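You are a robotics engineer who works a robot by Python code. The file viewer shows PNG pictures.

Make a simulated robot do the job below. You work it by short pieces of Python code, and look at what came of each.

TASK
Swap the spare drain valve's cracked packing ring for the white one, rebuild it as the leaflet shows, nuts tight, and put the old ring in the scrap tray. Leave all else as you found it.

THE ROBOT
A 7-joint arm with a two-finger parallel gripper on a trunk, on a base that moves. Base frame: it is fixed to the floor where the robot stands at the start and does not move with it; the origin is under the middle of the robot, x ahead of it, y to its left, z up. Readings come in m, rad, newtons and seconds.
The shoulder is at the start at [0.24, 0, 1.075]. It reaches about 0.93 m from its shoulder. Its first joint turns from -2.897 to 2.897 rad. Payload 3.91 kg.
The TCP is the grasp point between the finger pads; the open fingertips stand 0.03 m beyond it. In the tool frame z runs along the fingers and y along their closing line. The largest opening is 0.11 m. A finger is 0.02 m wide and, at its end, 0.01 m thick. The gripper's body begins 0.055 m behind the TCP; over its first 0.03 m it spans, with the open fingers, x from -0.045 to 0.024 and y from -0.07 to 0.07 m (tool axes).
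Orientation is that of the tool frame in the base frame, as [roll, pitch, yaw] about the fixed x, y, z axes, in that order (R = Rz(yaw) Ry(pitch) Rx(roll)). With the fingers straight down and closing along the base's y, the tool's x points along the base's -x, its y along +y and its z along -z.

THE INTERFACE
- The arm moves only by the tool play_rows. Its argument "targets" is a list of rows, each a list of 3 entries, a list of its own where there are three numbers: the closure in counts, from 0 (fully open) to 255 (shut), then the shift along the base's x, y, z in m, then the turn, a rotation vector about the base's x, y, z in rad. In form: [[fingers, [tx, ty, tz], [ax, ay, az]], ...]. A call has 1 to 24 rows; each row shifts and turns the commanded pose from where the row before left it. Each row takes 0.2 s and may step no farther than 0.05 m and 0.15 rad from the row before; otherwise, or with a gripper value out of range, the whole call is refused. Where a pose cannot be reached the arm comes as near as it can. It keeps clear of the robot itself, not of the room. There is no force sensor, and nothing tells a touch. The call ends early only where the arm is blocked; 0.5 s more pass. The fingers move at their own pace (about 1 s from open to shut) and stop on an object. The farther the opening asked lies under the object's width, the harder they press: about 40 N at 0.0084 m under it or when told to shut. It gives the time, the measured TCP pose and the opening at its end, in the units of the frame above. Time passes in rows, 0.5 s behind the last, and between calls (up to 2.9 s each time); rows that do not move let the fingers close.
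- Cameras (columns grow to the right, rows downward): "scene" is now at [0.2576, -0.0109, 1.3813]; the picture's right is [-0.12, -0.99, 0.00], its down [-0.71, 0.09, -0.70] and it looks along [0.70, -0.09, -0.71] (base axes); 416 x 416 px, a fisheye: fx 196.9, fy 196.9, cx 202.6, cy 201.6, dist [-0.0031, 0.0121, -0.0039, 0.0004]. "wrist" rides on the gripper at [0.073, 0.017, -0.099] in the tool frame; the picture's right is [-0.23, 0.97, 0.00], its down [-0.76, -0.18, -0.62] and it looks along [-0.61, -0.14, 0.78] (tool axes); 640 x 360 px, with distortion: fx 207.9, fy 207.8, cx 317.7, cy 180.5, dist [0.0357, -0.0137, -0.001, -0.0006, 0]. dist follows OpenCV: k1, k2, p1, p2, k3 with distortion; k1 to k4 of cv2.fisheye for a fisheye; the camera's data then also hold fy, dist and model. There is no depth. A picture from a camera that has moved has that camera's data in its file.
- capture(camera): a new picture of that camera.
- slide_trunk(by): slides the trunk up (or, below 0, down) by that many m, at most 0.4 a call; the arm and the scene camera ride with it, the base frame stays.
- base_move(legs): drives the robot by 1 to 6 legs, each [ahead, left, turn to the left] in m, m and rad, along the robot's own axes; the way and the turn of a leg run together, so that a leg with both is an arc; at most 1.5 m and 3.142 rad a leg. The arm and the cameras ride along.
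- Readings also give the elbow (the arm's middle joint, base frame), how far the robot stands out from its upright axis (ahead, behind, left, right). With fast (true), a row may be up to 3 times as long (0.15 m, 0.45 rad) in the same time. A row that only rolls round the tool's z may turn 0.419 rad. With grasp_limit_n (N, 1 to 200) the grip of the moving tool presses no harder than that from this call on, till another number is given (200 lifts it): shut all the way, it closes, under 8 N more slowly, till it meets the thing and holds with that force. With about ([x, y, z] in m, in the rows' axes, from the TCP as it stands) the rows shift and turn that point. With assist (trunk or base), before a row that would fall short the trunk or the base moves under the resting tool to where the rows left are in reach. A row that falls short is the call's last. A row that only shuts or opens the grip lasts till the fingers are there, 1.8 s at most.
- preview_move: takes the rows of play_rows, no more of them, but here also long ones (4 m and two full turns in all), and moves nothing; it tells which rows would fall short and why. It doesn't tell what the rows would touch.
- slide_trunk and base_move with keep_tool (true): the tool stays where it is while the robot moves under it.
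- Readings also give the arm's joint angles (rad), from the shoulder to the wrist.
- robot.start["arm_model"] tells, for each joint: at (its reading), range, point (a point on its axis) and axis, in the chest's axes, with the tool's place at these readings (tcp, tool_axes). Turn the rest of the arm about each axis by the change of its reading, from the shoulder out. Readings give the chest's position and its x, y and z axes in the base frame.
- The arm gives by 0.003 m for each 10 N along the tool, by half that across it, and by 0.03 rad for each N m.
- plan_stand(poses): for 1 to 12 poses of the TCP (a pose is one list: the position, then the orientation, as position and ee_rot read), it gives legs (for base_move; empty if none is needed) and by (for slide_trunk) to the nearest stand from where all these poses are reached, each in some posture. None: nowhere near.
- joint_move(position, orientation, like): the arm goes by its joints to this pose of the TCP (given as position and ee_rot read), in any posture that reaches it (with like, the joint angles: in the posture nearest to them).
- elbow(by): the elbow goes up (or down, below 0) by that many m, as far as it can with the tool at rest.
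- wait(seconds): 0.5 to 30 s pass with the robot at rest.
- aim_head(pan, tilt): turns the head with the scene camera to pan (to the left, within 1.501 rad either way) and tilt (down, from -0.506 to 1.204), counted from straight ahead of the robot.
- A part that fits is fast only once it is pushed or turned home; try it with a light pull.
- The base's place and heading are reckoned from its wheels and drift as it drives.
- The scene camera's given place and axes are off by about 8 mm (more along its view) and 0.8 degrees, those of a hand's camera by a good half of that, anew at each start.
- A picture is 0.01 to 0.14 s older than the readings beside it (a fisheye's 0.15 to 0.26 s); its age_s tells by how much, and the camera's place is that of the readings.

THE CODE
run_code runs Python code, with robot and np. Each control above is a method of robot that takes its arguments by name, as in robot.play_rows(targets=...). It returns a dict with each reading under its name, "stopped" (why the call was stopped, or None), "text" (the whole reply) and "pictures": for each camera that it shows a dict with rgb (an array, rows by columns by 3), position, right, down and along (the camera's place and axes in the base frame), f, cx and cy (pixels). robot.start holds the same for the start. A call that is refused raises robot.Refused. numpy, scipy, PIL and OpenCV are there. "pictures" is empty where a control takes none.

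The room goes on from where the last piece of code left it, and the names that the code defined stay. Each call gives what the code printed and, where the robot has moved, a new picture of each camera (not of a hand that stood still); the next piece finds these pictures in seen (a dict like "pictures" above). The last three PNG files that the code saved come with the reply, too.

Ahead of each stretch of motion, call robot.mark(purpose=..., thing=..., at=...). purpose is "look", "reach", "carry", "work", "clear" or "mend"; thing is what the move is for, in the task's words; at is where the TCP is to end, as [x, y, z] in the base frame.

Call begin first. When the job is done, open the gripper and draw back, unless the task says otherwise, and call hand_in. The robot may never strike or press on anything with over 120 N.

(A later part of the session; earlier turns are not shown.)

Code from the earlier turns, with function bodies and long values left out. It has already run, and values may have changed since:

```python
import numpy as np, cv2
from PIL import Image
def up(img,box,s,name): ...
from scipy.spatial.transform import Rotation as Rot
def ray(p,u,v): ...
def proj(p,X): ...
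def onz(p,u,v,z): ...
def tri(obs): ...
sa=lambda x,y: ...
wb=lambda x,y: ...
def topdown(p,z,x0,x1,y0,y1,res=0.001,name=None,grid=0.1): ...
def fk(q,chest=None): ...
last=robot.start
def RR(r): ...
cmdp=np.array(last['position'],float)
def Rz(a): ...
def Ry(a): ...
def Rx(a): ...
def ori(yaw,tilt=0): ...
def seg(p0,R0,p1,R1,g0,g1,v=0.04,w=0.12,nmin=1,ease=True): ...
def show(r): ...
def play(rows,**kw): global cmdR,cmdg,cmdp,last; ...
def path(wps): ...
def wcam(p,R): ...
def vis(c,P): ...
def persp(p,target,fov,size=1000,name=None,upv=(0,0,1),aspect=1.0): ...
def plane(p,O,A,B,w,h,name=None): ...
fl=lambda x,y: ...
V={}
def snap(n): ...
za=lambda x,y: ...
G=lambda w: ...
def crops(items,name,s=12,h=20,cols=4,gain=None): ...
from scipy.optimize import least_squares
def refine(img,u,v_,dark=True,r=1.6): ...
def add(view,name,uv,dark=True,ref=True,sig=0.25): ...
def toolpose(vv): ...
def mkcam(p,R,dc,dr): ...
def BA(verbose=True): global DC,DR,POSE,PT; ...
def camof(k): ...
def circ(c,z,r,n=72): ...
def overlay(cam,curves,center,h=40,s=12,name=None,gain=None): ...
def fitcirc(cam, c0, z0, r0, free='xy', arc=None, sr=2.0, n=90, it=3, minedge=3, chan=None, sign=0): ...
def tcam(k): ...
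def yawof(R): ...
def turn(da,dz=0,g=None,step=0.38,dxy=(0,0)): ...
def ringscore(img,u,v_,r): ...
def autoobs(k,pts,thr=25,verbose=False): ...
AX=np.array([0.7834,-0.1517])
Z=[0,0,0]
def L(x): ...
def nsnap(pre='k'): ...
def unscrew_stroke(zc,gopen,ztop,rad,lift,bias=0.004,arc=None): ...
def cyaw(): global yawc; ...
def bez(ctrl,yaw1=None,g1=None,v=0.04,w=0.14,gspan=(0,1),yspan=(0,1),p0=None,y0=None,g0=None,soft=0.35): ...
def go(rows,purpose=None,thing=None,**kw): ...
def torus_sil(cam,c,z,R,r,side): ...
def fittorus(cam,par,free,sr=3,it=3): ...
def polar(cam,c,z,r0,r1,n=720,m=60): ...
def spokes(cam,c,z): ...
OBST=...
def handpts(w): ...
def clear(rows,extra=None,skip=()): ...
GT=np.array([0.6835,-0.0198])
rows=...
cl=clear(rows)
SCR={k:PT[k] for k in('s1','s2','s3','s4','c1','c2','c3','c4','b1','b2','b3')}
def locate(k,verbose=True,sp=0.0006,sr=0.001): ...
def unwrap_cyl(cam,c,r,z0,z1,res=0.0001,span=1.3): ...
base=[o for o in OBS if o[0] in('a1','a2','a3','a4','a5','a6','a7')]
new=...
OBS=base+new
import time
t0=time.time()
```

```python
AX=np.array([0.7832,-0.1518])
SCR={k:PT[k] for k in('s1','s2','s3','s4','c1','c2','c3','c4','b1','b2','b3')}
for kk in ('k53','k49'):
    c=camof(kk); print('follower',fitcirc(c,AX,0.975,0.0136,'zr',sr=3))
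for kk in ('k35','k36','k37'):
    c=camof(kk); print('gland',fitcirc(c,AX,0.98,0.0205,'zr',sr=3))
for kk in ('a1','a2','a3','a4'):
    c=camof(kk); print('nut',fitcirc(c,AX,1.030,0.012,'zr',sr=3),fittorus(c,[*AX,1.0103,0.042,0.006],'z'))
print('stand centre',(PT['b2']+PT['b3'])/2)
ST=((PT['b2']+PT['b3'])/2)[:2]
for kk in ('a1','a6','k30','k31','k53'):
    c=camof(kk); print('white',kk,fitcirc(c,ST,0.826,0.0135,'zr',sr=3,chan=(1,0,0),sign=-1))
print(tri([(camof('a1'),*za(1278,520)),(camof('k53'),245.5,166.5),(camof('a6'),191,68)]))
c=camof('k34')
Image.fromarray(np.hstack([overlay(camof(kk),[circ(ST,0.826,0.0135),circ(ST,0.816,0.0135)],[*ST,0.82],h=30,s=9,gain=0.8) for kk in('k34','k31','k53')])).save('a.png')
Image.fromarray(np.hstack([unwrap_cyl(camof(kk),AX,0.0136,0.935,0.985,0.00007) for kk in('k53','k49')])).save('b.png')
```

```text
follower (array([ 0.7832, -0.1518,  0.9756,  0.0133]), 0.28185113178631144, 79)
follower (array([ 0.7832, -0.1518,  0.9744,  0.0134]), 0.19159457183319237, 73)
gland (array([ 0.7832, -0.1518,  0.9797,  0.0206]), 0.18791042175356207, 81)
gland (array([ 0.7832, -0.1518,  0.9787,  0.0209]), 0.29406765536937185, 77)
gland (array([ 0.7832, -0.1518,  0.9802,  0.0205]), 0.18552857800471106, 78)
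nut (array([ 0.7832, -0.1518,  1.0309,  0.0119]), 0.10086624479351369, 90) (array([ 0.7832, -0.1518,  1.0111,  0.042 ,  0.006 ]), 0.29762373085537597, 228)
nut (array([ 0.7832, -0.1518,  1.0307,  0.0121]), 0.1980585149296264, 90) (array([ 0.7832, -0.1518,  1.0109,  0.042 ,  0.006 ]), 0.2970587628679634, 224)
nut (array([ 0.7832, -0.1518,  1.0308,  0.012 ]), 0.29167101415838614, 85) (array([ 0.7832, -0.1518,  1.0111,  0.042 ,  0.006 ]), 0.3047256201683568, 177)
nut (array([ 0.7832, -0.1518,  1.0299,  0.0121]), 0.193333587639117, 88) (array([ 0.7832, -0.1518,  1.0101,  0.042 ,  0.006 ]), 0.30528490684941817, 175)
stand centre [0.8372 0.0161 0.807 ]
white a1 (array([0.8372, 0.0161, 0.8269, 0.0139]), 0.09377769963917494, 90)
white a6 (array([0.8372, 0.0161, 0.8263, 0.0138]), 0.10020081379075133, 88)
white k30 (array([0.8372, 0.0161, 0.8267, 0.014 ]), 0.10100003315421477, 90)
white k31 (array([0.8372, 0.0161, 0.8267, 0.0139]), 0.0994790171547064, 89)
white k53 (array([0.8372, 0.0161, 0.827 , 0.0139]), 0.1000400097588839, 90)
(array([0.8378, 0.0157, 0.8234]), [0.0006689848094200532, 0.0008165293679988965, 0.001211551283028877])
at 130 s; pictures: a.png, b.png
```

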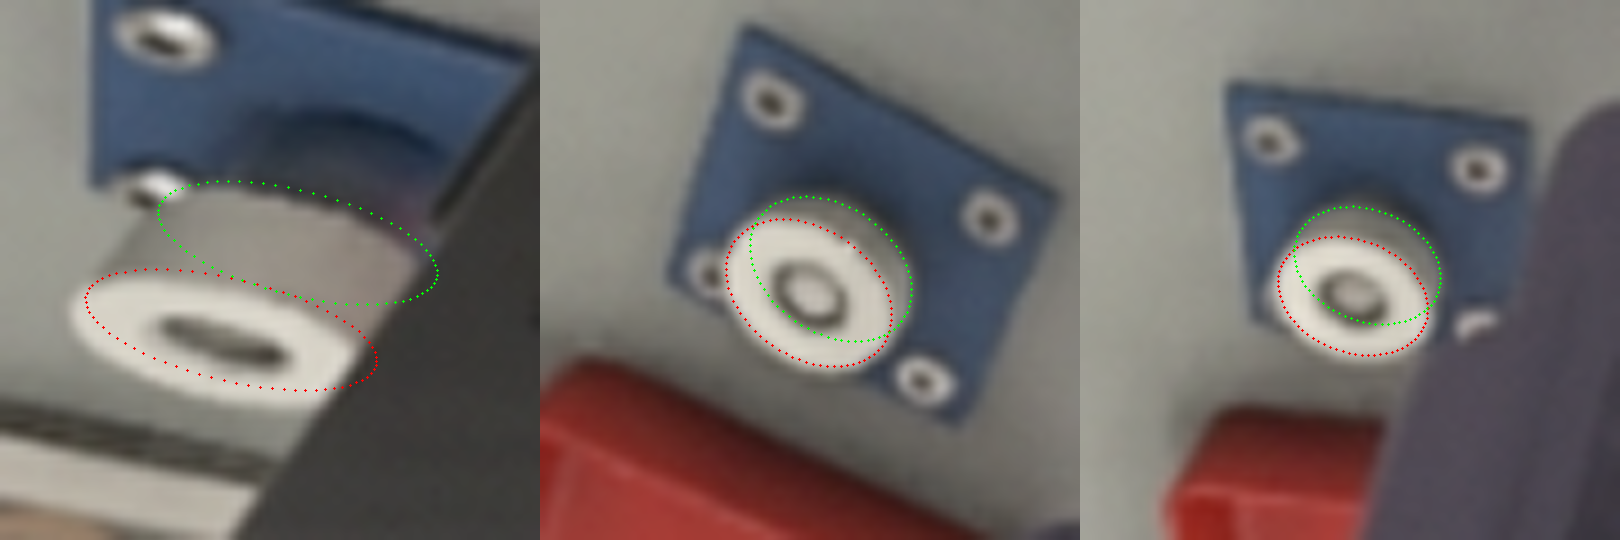

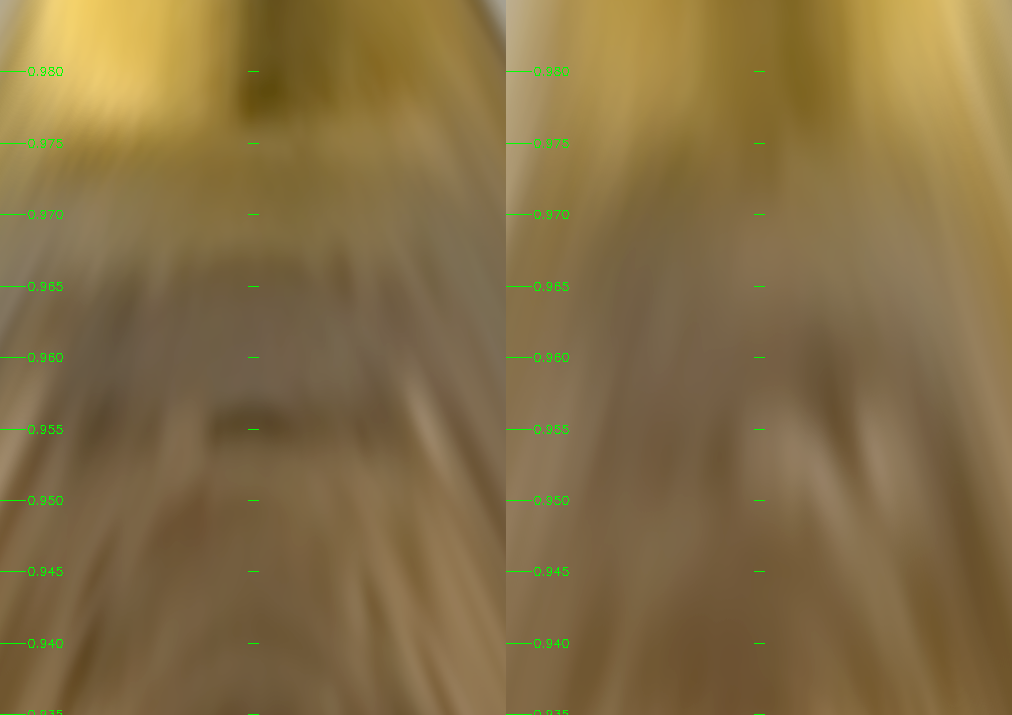

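```python
k=go(bez([np.r_[AX+[0.0002,-0.0003],0.998]],g1=G(0.038),v=0.008),'reach','follower'); p,R=locate(k); c=camof(k)
print(fitcirc(c,AX,0.975,0.0135,'zr',sr=3)); f=fitcirc(tcam(k),(0,0),0.975-p[2],0.0135,'xy',sr=3); print(f); f=f[0]
overlay(tcam(k),[circ(f,f[2],f[3]),circ(f,f[2]-0.009,f[3]),circ(f,f[2]-0.019,f[3])],f[:3],h=45,s=11,gain=0.7,name='a.png');
```

```text
t 131.6 pos [0.7835, -0.1509, 0.9978] rot [-3.137, 0.0, -0.897] w 0.0421 stop None 
  q [-0.485, 1.754, 1.442, 1.489, 1.401, 1.712, -0.131] elbow [0.5724, 0.1322, 1.1468] chest [0.14, 0.0003, 1.0765]
  err mm [ 0.1  1.2 -0.2] rot err [ 0.0029 -0.0036 -0.0054]
k54 tcp [ 0.7828 -0.1514  0.9988] minus cmd [-0.5946  0.7054  0.8097] yaw 2.25
k54 ['s2', 's3', 's4', 'c3', 'c4', 'b1'] pose [ 0.7829 -0.1518  0.9988] shift mm [ 0.1443 -0.38   -0.0589] rms px 0.52
(array([ 0.7832, -0.1518,  0.9756,  0.0133]), 0.33732189499731025, 80)
(array([-0.0002, -0.0004, -0.0238,  0.0135]), 0.21027070857661143, 81)
at 132 s; pictures: scene, wrist, a.png
```

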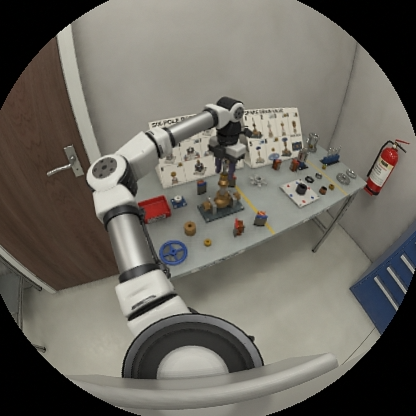

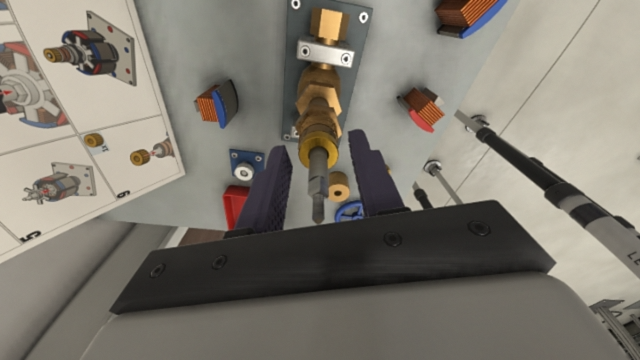

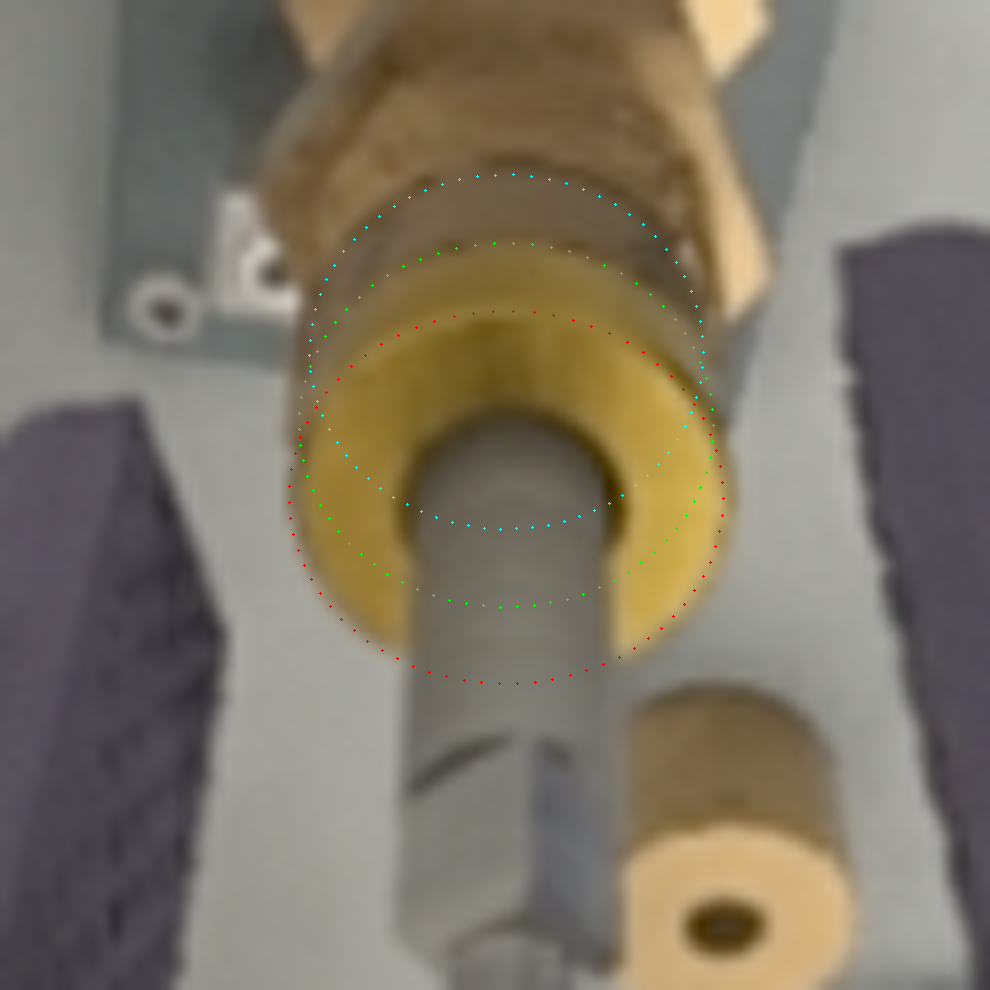

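```python
k=go([[255,Z,Z]],'reach','follower'); KF0=k
f=fitcirc(tcam(k),(0,0),-0.0238,0.0135,'xy',sr=3); print(f); FO=f[0]
if 0.024<last['grip_width']<0.029:
    k=go([[255,[0,0,0.003],Z]]+bez([np.r_[AX,1.08]],v=0.016,p0=cmdp+[0,0,0.003]),'carry','follower'); KF1=k
    f=fitcirc(tcam(k),(0,0),-0.0238,0.0135,'xy',sr=3); print(f); f=f[0]
    overlay(tcam(k),[circ(f,f[2],f[3]),circ(f,f[2]-0.009,f[3])],[0,0,-0.06],h=50,s=10,gain=0.7,name='a.png');
```

```text
t 132.2 pos [0.7835, -0.1508, 0.9977] rot [-3.137, 0.0, -0.897] w 0.0265 stop None 
  q [-0.485, 1.754, 1.443, 1.489, 1.401, 1.712, -0.131] elbow [0.5724, 0.1322, 1.1468] chest [0.14, 0.0003, 1.0765]
  err mm [ 0.1  1.3 -0.3] rot err [ 0.0029 -0.0036 -0.0054]
k55 tcp [ 0.7828 -0.1513  0.9987] minus cmd [-0.5982  0.8191  0.7204] yaw 2.25
(array([ 0.0004, -0.    , -0.0238,  0.0135]), 0.40669591288706175, 76)
t 134.1 pos [0.7835, -0.1527, 1.0793] rot [-3.139, 0.0, -0.899] w 0.0265 stop None 
  q [-0.45, 1.864, 1.368, 1.375, 1.319, 1.819, -0.089] elbow [0.5641, 0.1159, 1.1879] chest [0.14, 0.0003, 1.0765]
  err mm [ 0.3 -0.9 -0.7] rot err [ 0.0016 -0.002  -0.0074]
k56 tcp [ 0.7843 -0.1523  1.079 ] minus cmd [ 1.1121 -0.5221 -0.9604] yaw 2.25
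(array([ 0.0001, -0.0001, -0.0238,  0.0135]), 0.31887960838481444, 84)
at 134 s; pictures: scene, wrist, a.png
```

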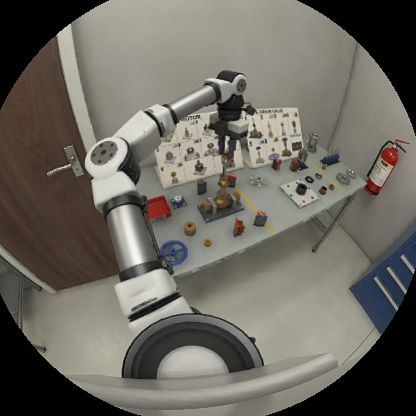

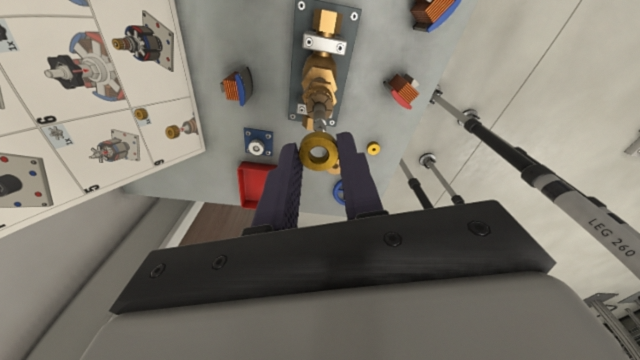

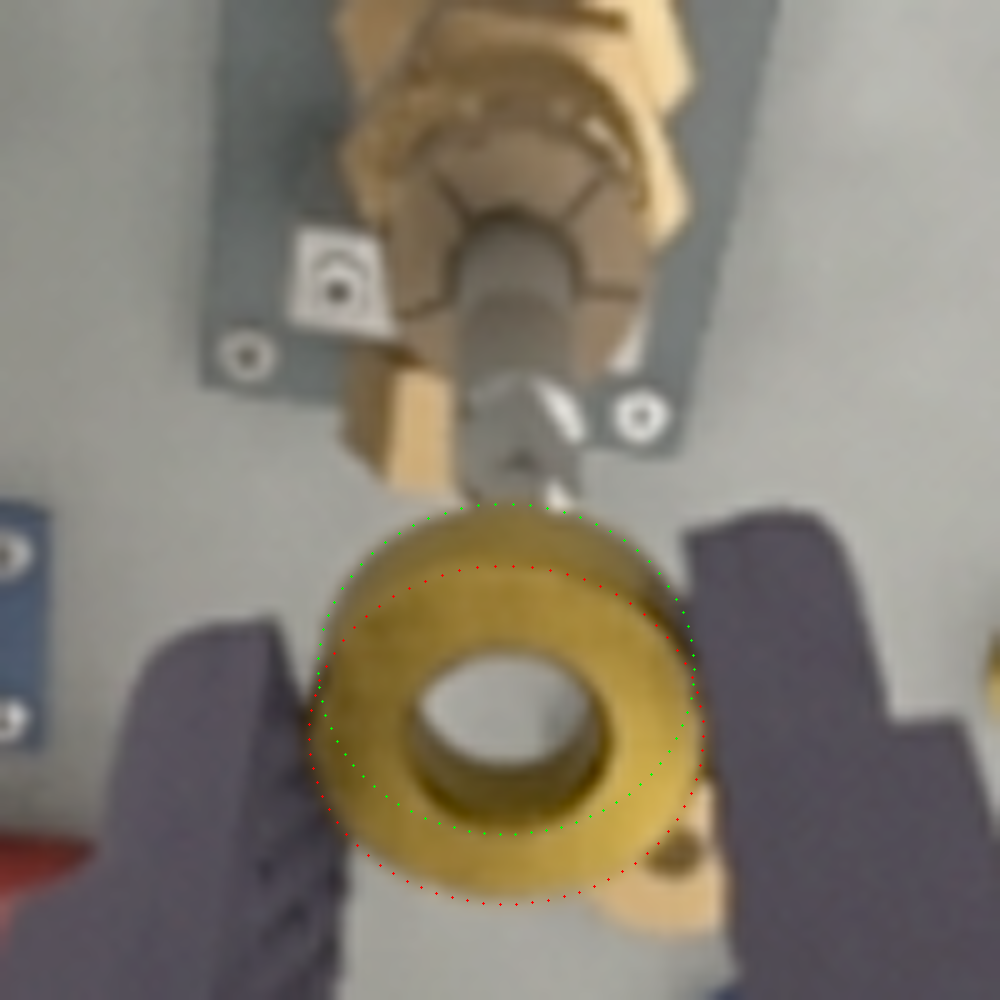

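```python
Image.fromarray(np.hstack([topdown(camof(kk),0.83,0.68,0.95,-0.05,0.25,0.0005,None,grid=0.05) for kk in('a1','a6','a5')])).save('a.png')
persp(camof('a1'),(0.75,0.11,0.815),0.25,500,'b.png',aspect=2);
```

```text
at 134 s; pictures: a.png, b.png
```

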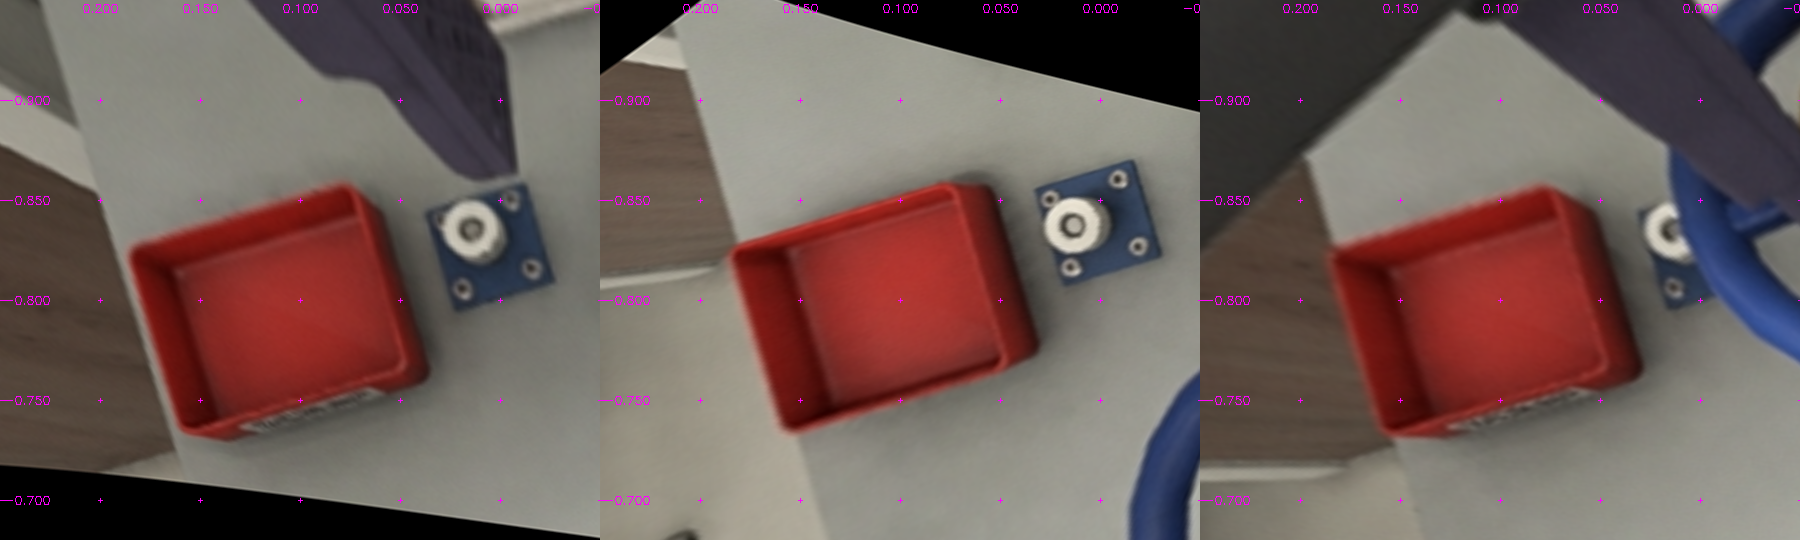

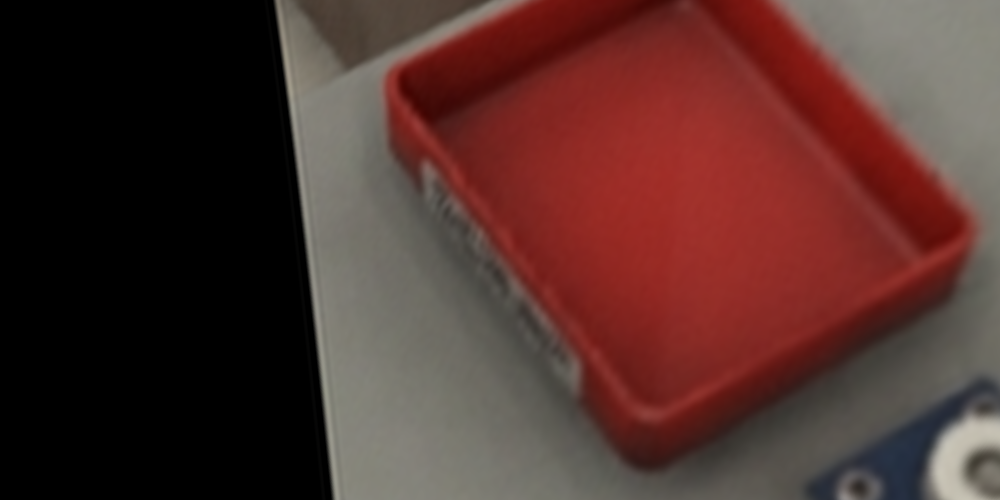

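```python
FP=np.array([0.698,0.058]); TR=np.array([0.796,0.116]); OBST['tray']=(TR,0.075,0.8,0.831); OBST['stand']=(ST,0.035,0.8,0.828); OBST['gland']=(AX,0.02,0.8,0.967)
ex=circ((0,0),0.033,0.0135,12)
rows=bez([(0.725,-0.01,1.09),(*FP,1.0),(*FP,0.842)])
cl=clear(rows,extra=ex)
if min(cl.values())>0.008:
    k=go(rows+[[255,[0,0,-0.005],Z],[255,[0,0,-0.004],Z],[255,[0,0,-0.002],Z]],'carry','follower')
    print(fitcirc(tcam(k),(0,0),-0.0238,0.0135,'xy',sr=3))
```

```text
11 rows; clearance {'stem': 0.0153, 'gland': 0.0799, 'body': 0.0571, 'pole1': 0.1365, 'pole2': 0.128, 'nut': 0.1061, 'wheelT': 0.0245, 'glandT': 0.0287, 'tray': 0.0119, 'stand': 0.0856}
t 137.3 pos [0.6971, 0.0574, 0.833] rot [-3.141, 0.002, -0.897] w 0.0265 stop None 
  q [-1.098, 1.546, 1.656, 1.95, 1.628, 1.501, 0.042] elbow [0.4329, 0.3025, 1.0651] chest [0.1398, 0.0003, 1.0766]
  err mm [-0.9 -0.6  2. ] rot err [ 0.0019  0.0008 -0.0054]
k57 tcp [0.6971 0.0577 0.8323] minus cmd [-0.8761 -0.257   1.2792] yaw 2.25
(array([-0.0001, -0.0002, -0.0238,  0.0135]), 0.19933544079316712, 90)
at 137 s; pictures: scene, wrist
```

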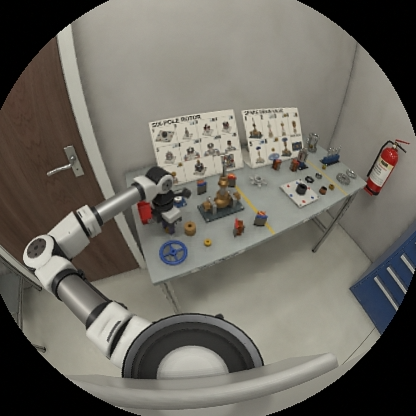

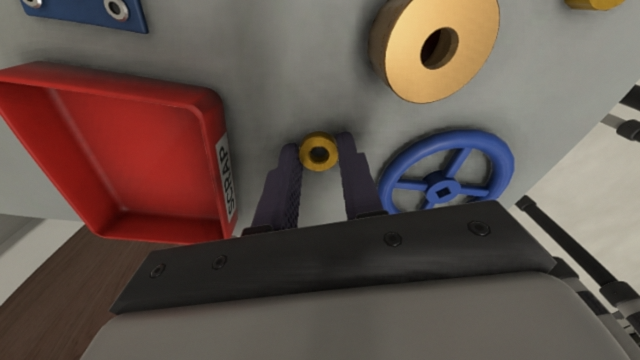

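```python
k=go([[255,[0,0,0.0008],Z],[G(0.04),Z,Z]],'clear','follower'); KFT=k
f=fitcirc(camof(k),FP,0.8088,0.0135,'xy',sr=3); print(f); FT=f[0][:2]; OBST['folT']=(FT,0.0135,0.8,0.809)
rows=bez([(*FP,1.0),(0.715,0.01,1.08),(*(AX+[-0.004,0.01]),1.08),(*AX,1.0)],soft=0.25)
cl=clear(rows)
if min(cl.values())>0.003:
    k=go(rows,'reach','cracked packing ring'); p,R=locate(k); c=camof(k)
    print(fitcirc(c,AX,0.966,0.0137,'zr',sr=3)); f=fitcirc(tcam(k),(0,0),0.966-p[2],0.0137,'xy',sr=4); print(f); f=f[0]
    overlay(tcam(k),[circ(f,f[2],f[3]),circ(f,f[2]-0.01,f[3])],f[:3],h=45,s=11,gain=0.7,name='a.png');
```

```text
t 138.0 pos [0.6959, 0.0574, 0.8311] rot [-3.141, 0.002, -0.897] w 0.0401 stop None 
  q [-1.101, 1.545, 1.66, 1.953, 1.63, 1.499, 0.04] elbow [0.4316, 0.3026, 1.0633] chest [0.14, 0.0003, 1.0764]
  err mm [-2.1 -0.6 -0.7] rot err [ 0.0019  0.0008 -0.0054]
k58 tcp [0.6961 0.0578 0.8308] minus cmd [-1.8782 -0.2092 -1.0033] yaw 2.25
(array([0.6969, 0.0571, 0.8088, 0.0135]), 0.2156402057986507, 90)
12 rows; clearance {'stem': 0.0094, 'gland': 0.003, 'body': 0.0522, 'pole1': 0.1245, 'pole2': 0.1256, 'nut': 0.1012, 'wheelT': 0.019, 'glandT': 0.0246, 'tray': 0.0056, 'stand': 0.0822, 'folT': 0.0052}
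at 138 s; pictures: scene, wrist
```

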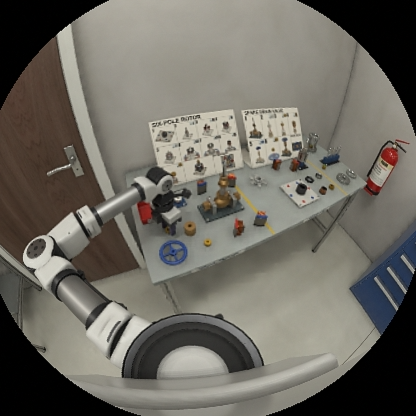

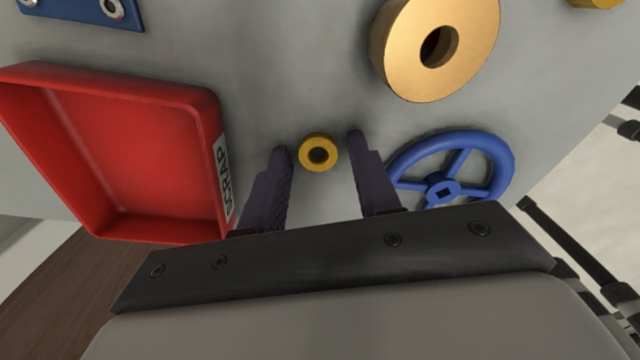

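```python
OBST['gland']=(AX,0.015,0.8,0.967)
rows=bez([(*FP,1.0),(0.715,-0.01,1.085),(*(AX+[-0.01,0.012]),1.085),(*AX,1.003)],soft=0.25)
cl=clear(rows)
if min(cl.values())>0.004:
    k=go(rows,'reach','cracked packing ring'); p,R=locate(k); c=camof(k)
    print(fitcirc(c,AX,0.966,0.0137,'zr',sr=3)); f=fitcirc(tcam(k),(0,0),0.966-p[2],0.0137,'xy',sr=4); print(f); f=f[0]
    overlay(tcam(k),[circ(f,f[2],f[3]),circ(f,f[2]-0.01,f[3])],f[:3],h=45,s=11,gain=0.7,name='a.png');
```

```text
12 rows; clearance {'stem': 0.0113, 'gland': 0.0078, 'body': 0.0522, 'pole1': 0.1271, 'pole2': 0.1256, 'nut': 0.1011, 'wheelT': 0.019, 'glandT': 0.0246, 'tray': 0.0056, 'stand': 0.0822, 'folT': 0.0052}
t 140.8 pos [0.7809, -0.1513, 1.0027] rot [-3.14, 0.003, -0.894] w 0.0401 stop None 
  q [-0.492, 1.808, 1.482, 1.487, 1.342, 1.679, -0.122] elbow [0.5631, 0.1339, 1.1597] chest [0.1388, 0.0001, 1.073]
  err mm [-2.3  0.5 -0.3] rot err [ 0.0033  0.0006 -0.0024]
k59 tcp [ 0.7812 -0.1514  1.0026] minus cmd [-2.0416  0.4365 -0.4187] yaw 2.25
k59 ['s2', 's3', 'c3', 'c4', 'b3'] pose [ 0.7809 -0.1507  1.0024] shift mm [-0.264   0.6228 -0.2269] rms px 0.17
(array([ 0.7832, -0.1518,  0.9658,  0.0139]), 0.2037192133860582, 63)
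(array([-0.0024, -0.001 , -0.0364,  0.0137]), 0.206242685562949, 61)
at 141 s; pictures: scene, wrist, a.png
```

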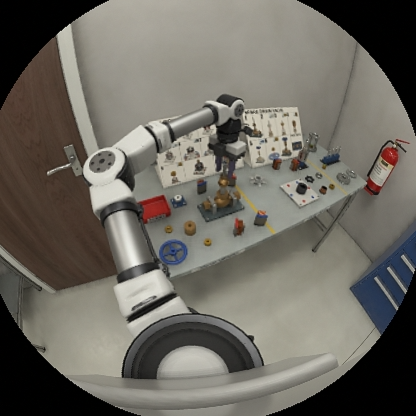

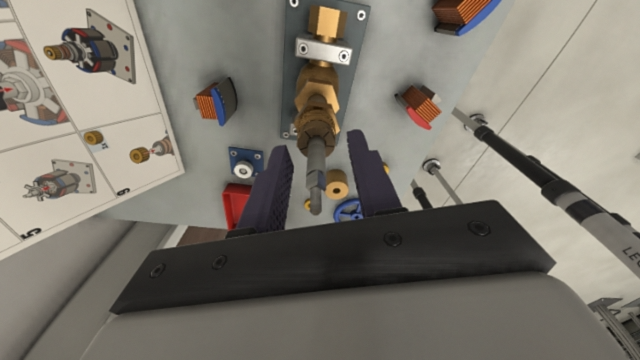

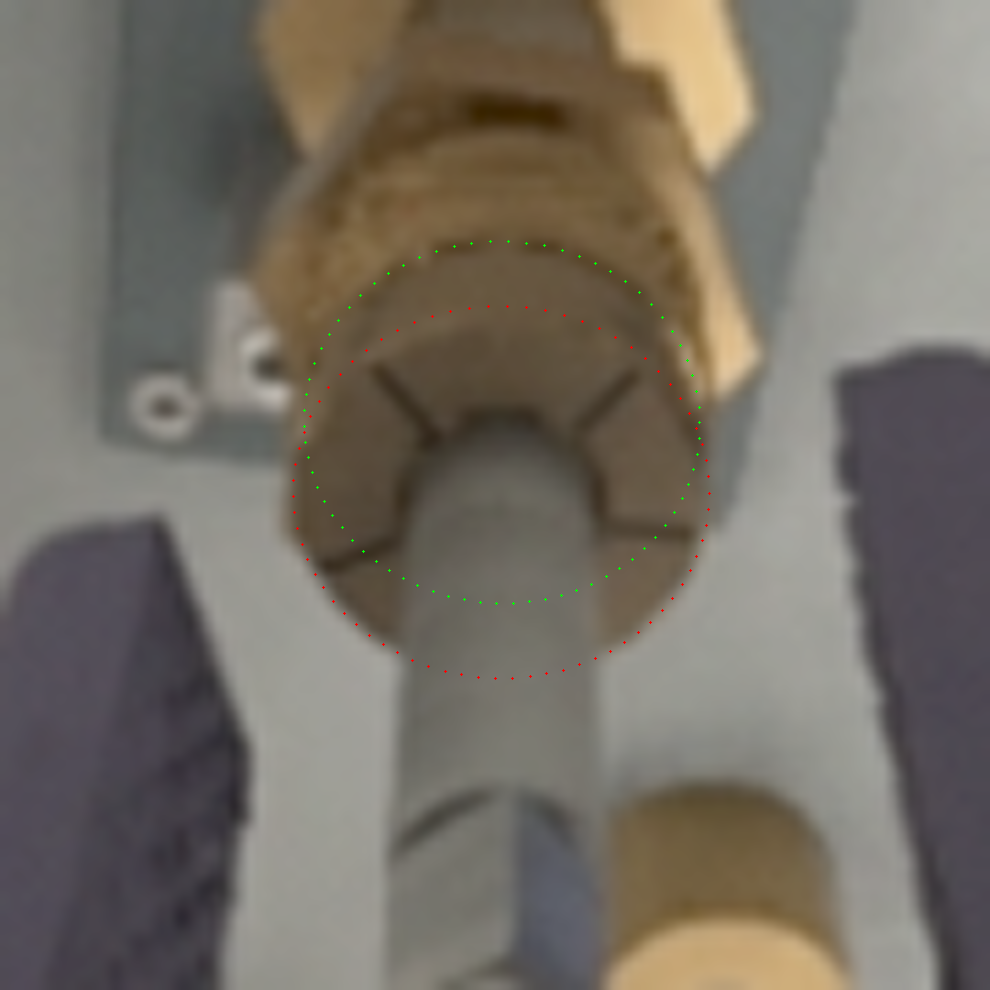

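```python
k=go(bez([np.r_[AX+[0.001,-0.0005],0.989]],v=0.008),'reach','cracked packing ring'); p,R=locate(k); c=camof(k)
print(fitcirc(c,AX,0.966,0.0137,'zr',sr=3)); f=fitcirc(tcam(k),(0,0),0.966-p[2],0.0137,'xy',sr=4); print(f); f=f[0]
overlay(tcam(k),[circ(f,f[2],f[3]),circ(f,f[2]-0.01,f[3])],f[:3],h=45,s=11,gain=0.7,name='a.png');
```

```text
t 141.7 pos [0.7835, -0.1503, 0.9886] rot [-3.14, 0.001, -0.894] w 0.0401 stop None 
  q [-0.494, 1.791, 1.497, 1.492, 1.358, 1.662, -0.12] elbow [0.5658, 0.1337, 1.1506] chest [0.1389, 0.0001, 1.073]
  err mm [-0.7  2.  -0.4] rot err [ 0.0018 -0.0006 -0.0024]
k60 tcp [ 0.7834 -0.15    0.9886] minus cmd [-0.8445  2.2741 -0.3764] yaw 2.25
k60 ['s2', 's3', 'c3', 'c4', 'b1', 'b3'] pose [ 0.7833 -0.1502  0.9883] shift mm [-0.0883 -0.1384 -0.3175] rms px 0.58
(array([ 0.7832, -0.1518,  0.9661,  0.0133]), 0.30261598344923113, 77)
(array([-0.002 ,  0.0013, -0.0223,  0.0137]), 0.18152700956033793, 56)
at 142 s; pictures: scene, wrist, a.png
```

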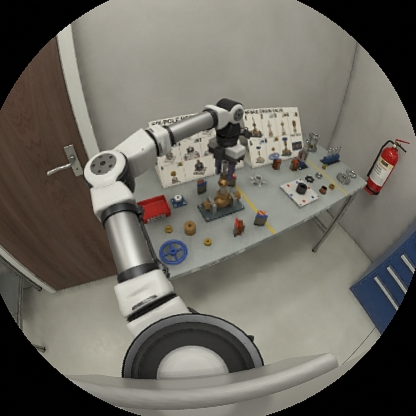

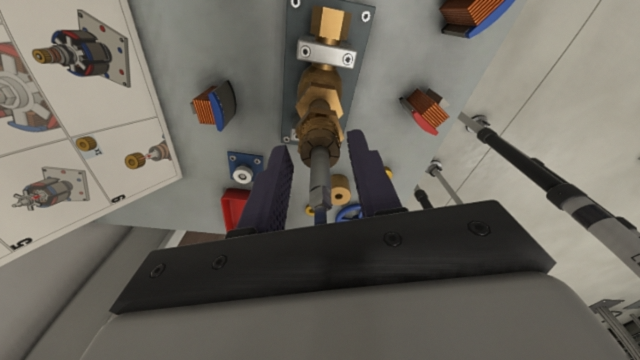

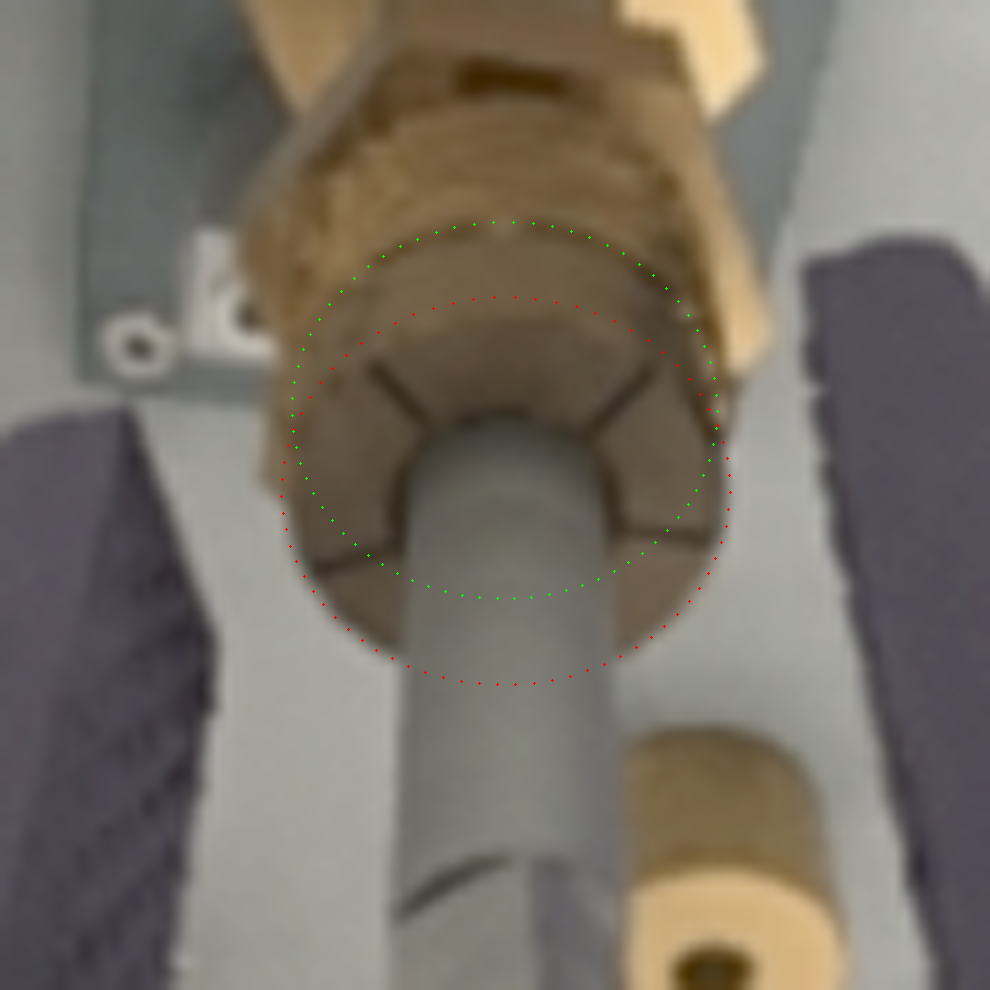

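```python
k=go([[G(0.034),[-0.0005,-0.001,0],Z],[255,Z,Z]],'reach','cracked packing ring',grasp_limit_n=20); p,R=locate(k)
f=fitcirc(tcam(k),(-0.0005,0),-0.0223,0.0135,'xy',sr=3); print(f)
if 0.024<last['grip_width']<0.029:
    d=np.r_[(p-cmdp)[:2]*0.5,0.003]
    k=go([[255,L(d),Z]]+bez([np.r_[p[:2],1.08]],v=0.016,p0=cmdp+d),'carry','cracked packing ring'); KO1=k
    f=fitcirc(tcam(k),(0,0),-0.0223,0.0135,'xy',sr=3); print(f); f=f[0]
    overlay(tcam(k),[circ(f,f[2],f[3]),circ(f,f[2]-0.010,f[3])],[0,0,-0.06],h=50,s=10,gain=0.7,name='a.png');
```

```text
t 143.0 pos [0.7831, -0.1508, 0.9886] rot [-3.14, 0.001, -0.895] w 0.0266 stop None 
  q [-0.494, 1.791, 1.497, 1.494, 1.358, 1.66, -0.12] elbow [0.5658, 0.1337, 1.1506] chest [0.1388, 0.0001, 1.073]
  err mm [-0.6  2.5 -0.4] rot err [ 0.0018 -0.0006 -0.0034]
k61 tcp [ 0.783  -0.1505  0.9887] minus cmd [-0.7407  2.8127 -0.3356] yaw 2.25
k61 ['s2', 's3', 'c3', 'c4', 'b3'] pose [ 0.7828 -0.1506  0.9883] shift mm [-0.1689 -0.1436 -0.3196] rms px 0.52
(array([-0.0012,  0.0003, -0.0223,  0.0135]), 0.35634411115036535, 78)
t 145.1 pos [0.7829, -0.15, 1.0799] rot [-3.14, 0.001, -0.895] w 0.0265 stop None 
  q [-0.463, 1.908, 1.41, 1.375, 1.265, 1.785, -0.077] elbow [0.5585, 0.1206, 1.1992] chest [0.1388, 0.0001, 1.073]
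  err mm [ 0.1096  0.631  -0.1   ] rot err [ 0.0018 -0.0006 -0.0034]
k62 tcp [ 0.7832 -0.1497  1.08  ] minus cmd [ 0.4053  0.9478 -0.0463] yaw 2.25
(array([-0.0018,  0.0004, -0.0223,  0.0135]), 0.2043427773398409, 77)
at 145 s; pictures: scene, wrist, a.png
```

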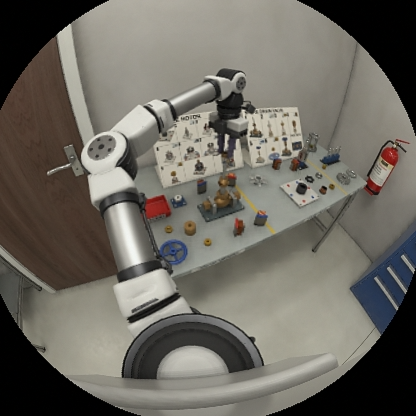

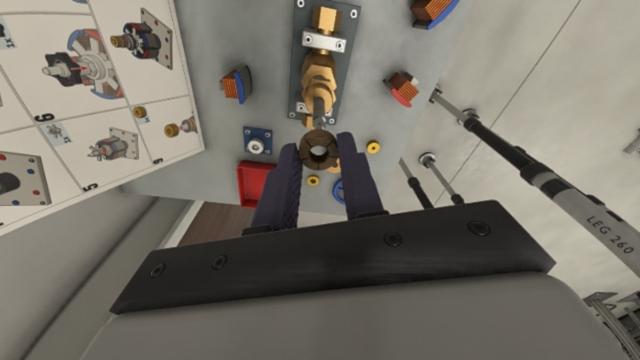

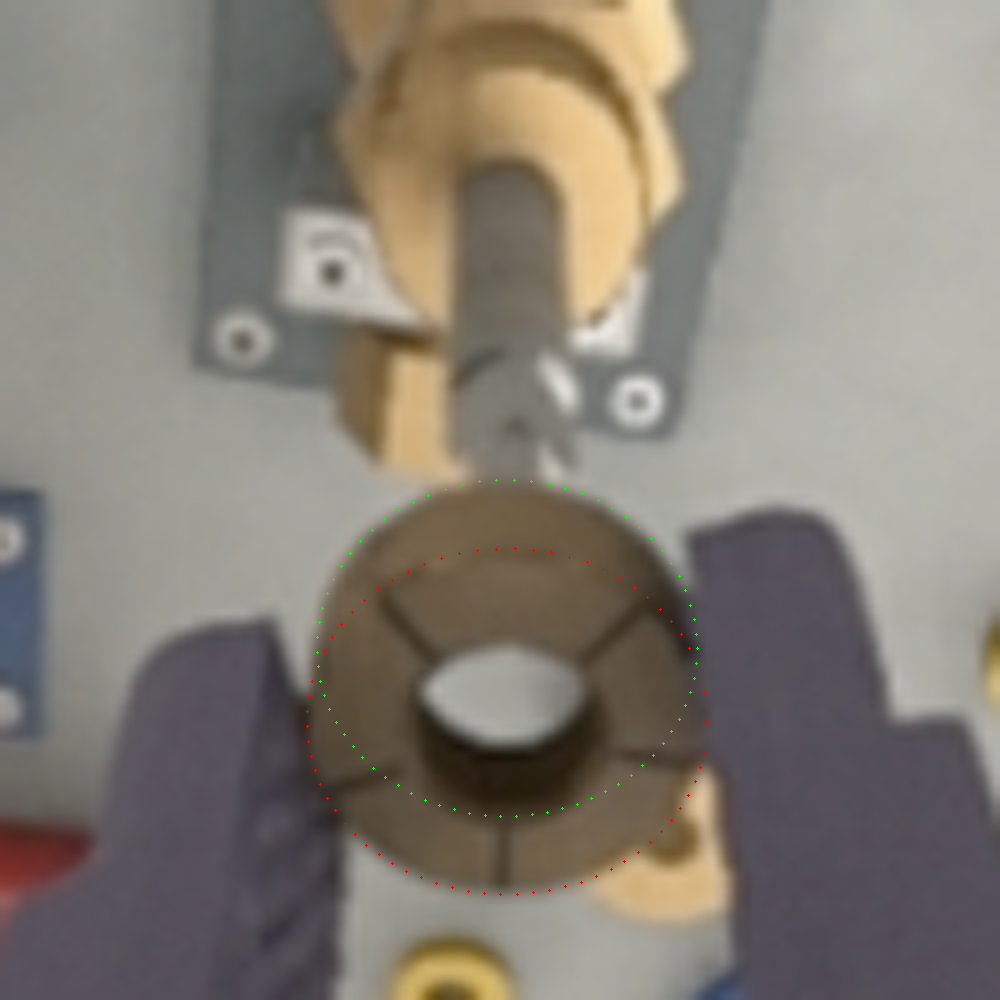

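```python
OP=np.array([0.757,-0.008]); OBST['gland']=(AX,0.02,0.8,0.957); OBST['tray']=(TR,0.05,0.8,0.831); OBST['body']=(AX,0.05,0.8,0.89)
for i,cn in enumerate([(0.768,0.052),(0.79,0.058),(0.812,0.064),(0.835,0.071),(0.856,0.077),(0.759,0.08),(0.752,0.105),(0.744,0.13),(0.737,0.155)]): OBST['tc%d'%i]=(np.array(cn),0.006,0.8,0.831)
OBST['pipe']=(np.array([0.763,-0.088]),0.022,0.8,0.865)
ex=circ((0,0),0.033,0.0135,12)
rows=bez([(0.765,-0.02,1.09),(*OP,1.0),(*OP,0.842)],yaw1=3.44,yspan=(0,0.75))
cl=clear(rows,extra=ex)
if min(cl.values())>0.008:
    k=go(rows+[[255,[0,0,-0.005],Z],[255,[0,0,-0.004],Z],[255,[0,0,-0.002],Z]],'carry','cracked packing ring')
    print(fitcirc(tcam(k),(-0.0015,0),-0.0223,0.0135,'xy',sr=3))
```

```text
13 rows; clearance {'stem': 0.0153, 'gland': 0.0544, 'body': 0.0262, 'pole1': 0.0996, 'pole2': 0.068, 'nut': 0.1213, 'wheelT': 0.095, 'glandT': 0.0406, 'tray': 0.0481, 'stand': 0.0352, 'folT': 0.049, 'tc0': 0.0237, 'tc1': 0.0403, 'tc2': 0.0607, 'tc3': 0.0836, 'tc4': 0.0951, 'tc5': 0.0483, 'tc6': 0.073, 'tc7': 0.0891, 'tc8': 0.1082, 'pipe': 0.0205}
t 148.5 pos [0.756, -0.0083, 0.8342] rot [-3.141, 0.003, 0.292] w 0.0265 stop None 
  q [-0.836, 1.667, 1.747, 1.733, 1.499, 1.386, -1.175] elbow [0.5059, 0.2446, 1.1024] chest [0.1394, -0.0001, 1.0756]
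  err mm [-1.  -0.3  3.2] rot err [-0.0003  0.003  -0.0064]
k63 tcp [ 0.7568 -0.0078  0.8348] minus cmd [-0.2006  0.2446  3.7788] yaw 3.44
(array([-0.0019,  0.0003, -0.0223,  0.0135]), 0.19583514089846027, 90)
at 149 s; pictures: scene, wrist
```

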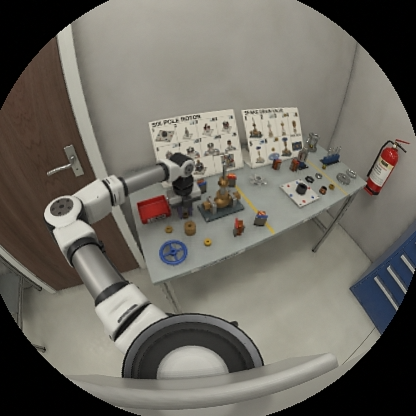

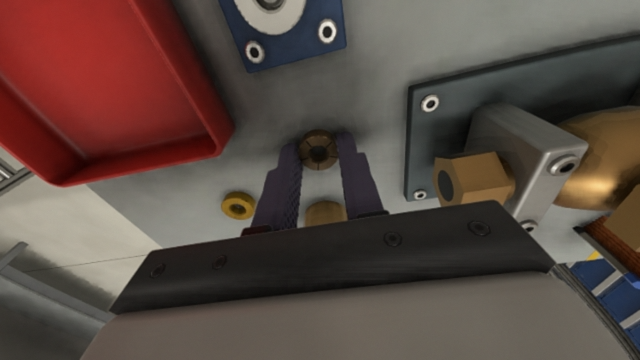

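```python
k=go([[255,[0,0,0.0025],Z],[G(0.04),Z,Z]],'clear','cracked packing ring'); KOT=k
p,R=locate(k); f=fitcirc(camof(k),OP,0.81,0.0135,'xyz',sr=3); print(f); f=fitcirc(camof(k),OP,0.81,0.0135,'xy',sr=3); print(f); OT=f[0][:2]; OBST['oldT']=(OT,0.0135,0.8,0.811)
OBST['stand']=(ST,0.014,0.8,0.828)
rows=bez([(*OP,0.89),(*ST,0.91),(*ST,0.866)],soft=0.25,v=0.03)
cl=clear(rows)
if min(cl.values())>0.004:
    k=go(rows,'reach','white packing ring'); p,R=locate(k); c=camof(k)
    print(fitcirc(c,ST,0.8268,0.0137,'zr',sr=4)); f=fitcirc(tcam(k),(0,0),0.8268-p[2],0.0137,'xyr',sr=4); print(f); f=f[0]
    overlay(tcam(k),[circ(f,f[2],f[3]),circ(f,f[2]-0.01,f[3])],f[:3],h=45,s=11,gain=0.7,name='a.png');
```

```text
t 149.4 pos [0.7573, -0.0075, 0.8322] rot [-3.141, 0.003, 0.292] w 0.0404 stop None 
  q [-0.836, 1.667, 1.749, 1.735, 1.501, 1.384, -1.176] elbow [0.5059, 0.2424, 1.1065] chest [0.1398, -0.0001, 1.0754]
  err mm [ 0.3  0.5 -1.3] rot err [-0.0003  0.003  -0.0064]
k64 tcp [ 0.757  -0.0076  0.8321] minus cmd [-0.0175  0.3775 -1.3597] yaw 3.44
k64 ['s1', 'c1'] pose [ 0.7562 -0.0087  0.831 ] shift mm [-0.7501 -1.1092 -1.141 ] rms px 0.62
(array([ 0.7589, -0.0086,  0.8115,  0.0135]), 0.17368186807391056, 90)
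(array([ 0.7579, -0.0088,  0.81  ,  0.0135]), 0.2726001964952097, 90)
6 rows; clearance {'stem': 0.0679, 'gland': 0.055, 'body': 0.0254, 'pole1': 0.0983, 'pole2': 0.0429, 'nut': 0.1184, 'wheelT': 0.0911, 'glandT': 0.0435, 'tray': 0.027, 'stand': 0.01, 'folT': 0.0432, 'tc0': 0.0169, 'tc1': 0.0267, 'tc2': 0.0169, 'tc3': 0.0172, 'tc4': 0.0282, 'tc5': 0.0409, 'tc6': 0.0657, 'tc7': 0.0855, 'tc8': 0.1053, 'pipe': 0.0127, 'oldT': 0.0056}
t 151.0 pos [0.8364, 0.0158, 0.8645] rot [-3.141, 0.004, 0.292] w 0.0404 stop None 
  q [-0.714, 1.677, 1.714, 1.391, 1.438, 1.456, -0.955] elbow [0.5364, 0.2096, 1.1059] chest [0.1398, -0.0001, 1.0755]
  err mm [-0.7736 -0.2881 -1.5   ] rot err [-0.0006  0.004  -0.0064]
k65 tcp [0.8367 0.0154 0.8648] minus cmd [-0.482  -0.6639 -1.2093] yaw 3.44
k65 ['s3', 's4', 'c4', 'b1', 'b2'] pose [0.8362 0.0157 0.8637] shift mm [-0.5031  0.271  -1.076 ] rms px 0.29
(array([0.8372, 0.0161, 0.8255, 0.0138]), 0.49752959221468684, 88)
(array([-0.0019,  0.0007, -0.0369,  0.0135]), 0.2067349447353733, 85)
at 151 s; pictures: scene, wrist, a.png
```

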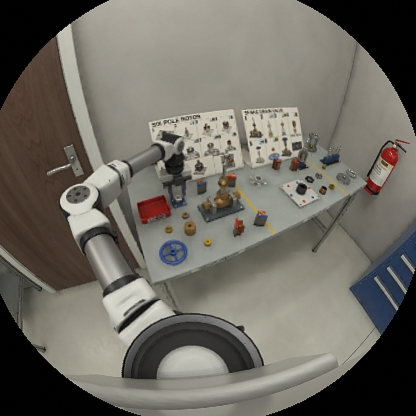

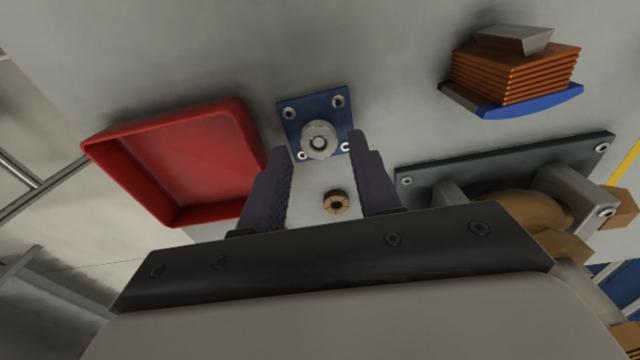

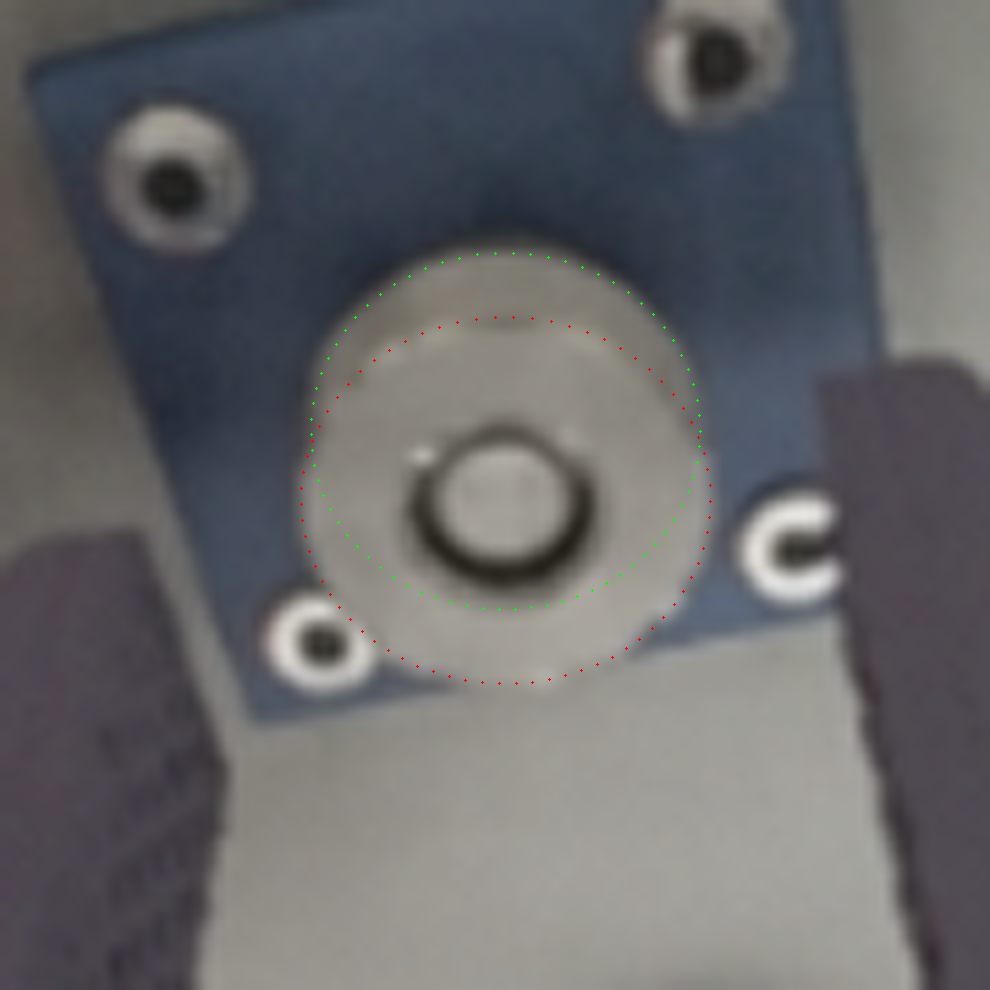

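```python
k=go(bez([np.r_[ST+[0.0008,0],0.849]],v=0.009),'reach','white packing ring'); p,R=toolpose(V[k]); KWH0=k
c=tcam(k); zt=0.826-p[2]
f=fitcirc(c,(0,0),zt,0.0135,'xyr',sr=4); print(f); f=f[0]
print('peg',fitcirc(c,f,f[2]-0.001,0.005,'xyr',sr=2,chan=(1,1,1),sign=-1),'bore',fitcirc(c,f,f[2],0.0065,'xyr',sr=2,chan=(1,1,1),sign=1))
print(proj(camof(k),np.array([PT['b1'],PT['b2'],PT['b3']])))
overlay(c,[circ(f,f[2],f[3]),circ(f,f[2]-0.011,f[3])],f[:3],h=45,s=11,gain=0.7,name='a.png');
```

```text
t 152.1 pos [0.8378, 0.0164, 0.8471] rot [-3.141, 0.003, 0.292] w 0.0404 stop None 
  q [-0.71, 1.656, 1.731, 1.388, 1.456, 1.433, -0.955] elbow [0.5358, 0.2103, 1.1004] chest [0.1398, -0.0001, 1.0755]
  err mm [-0.1736  0.3119 -1.9   ] rot err [-0.0003  0.003  -0.0064]
k66 tcp [0.8377 0.0166 0.848 ] minus cmd [-0.2987  0.5286 -1.0281] yaw 3.44
(array([-0.0008,  0.0004, -0.022 ,  0.0137]), 0.19084964666241064, 89)
peg (array([-0.0006,  0.0005, -0.023 ,  0.0042]), 0.1087252991056999, 90) bore (array([-0.0009,  0.0004, -0.022 ,  0.0062]), 0.10215357585315998, 83)
[[347.0125 158.4377]
 [301.2148 167.6266]
 [340.2946 113.4626]]
at 152 s; pictures: scene, wrist, a.png
```

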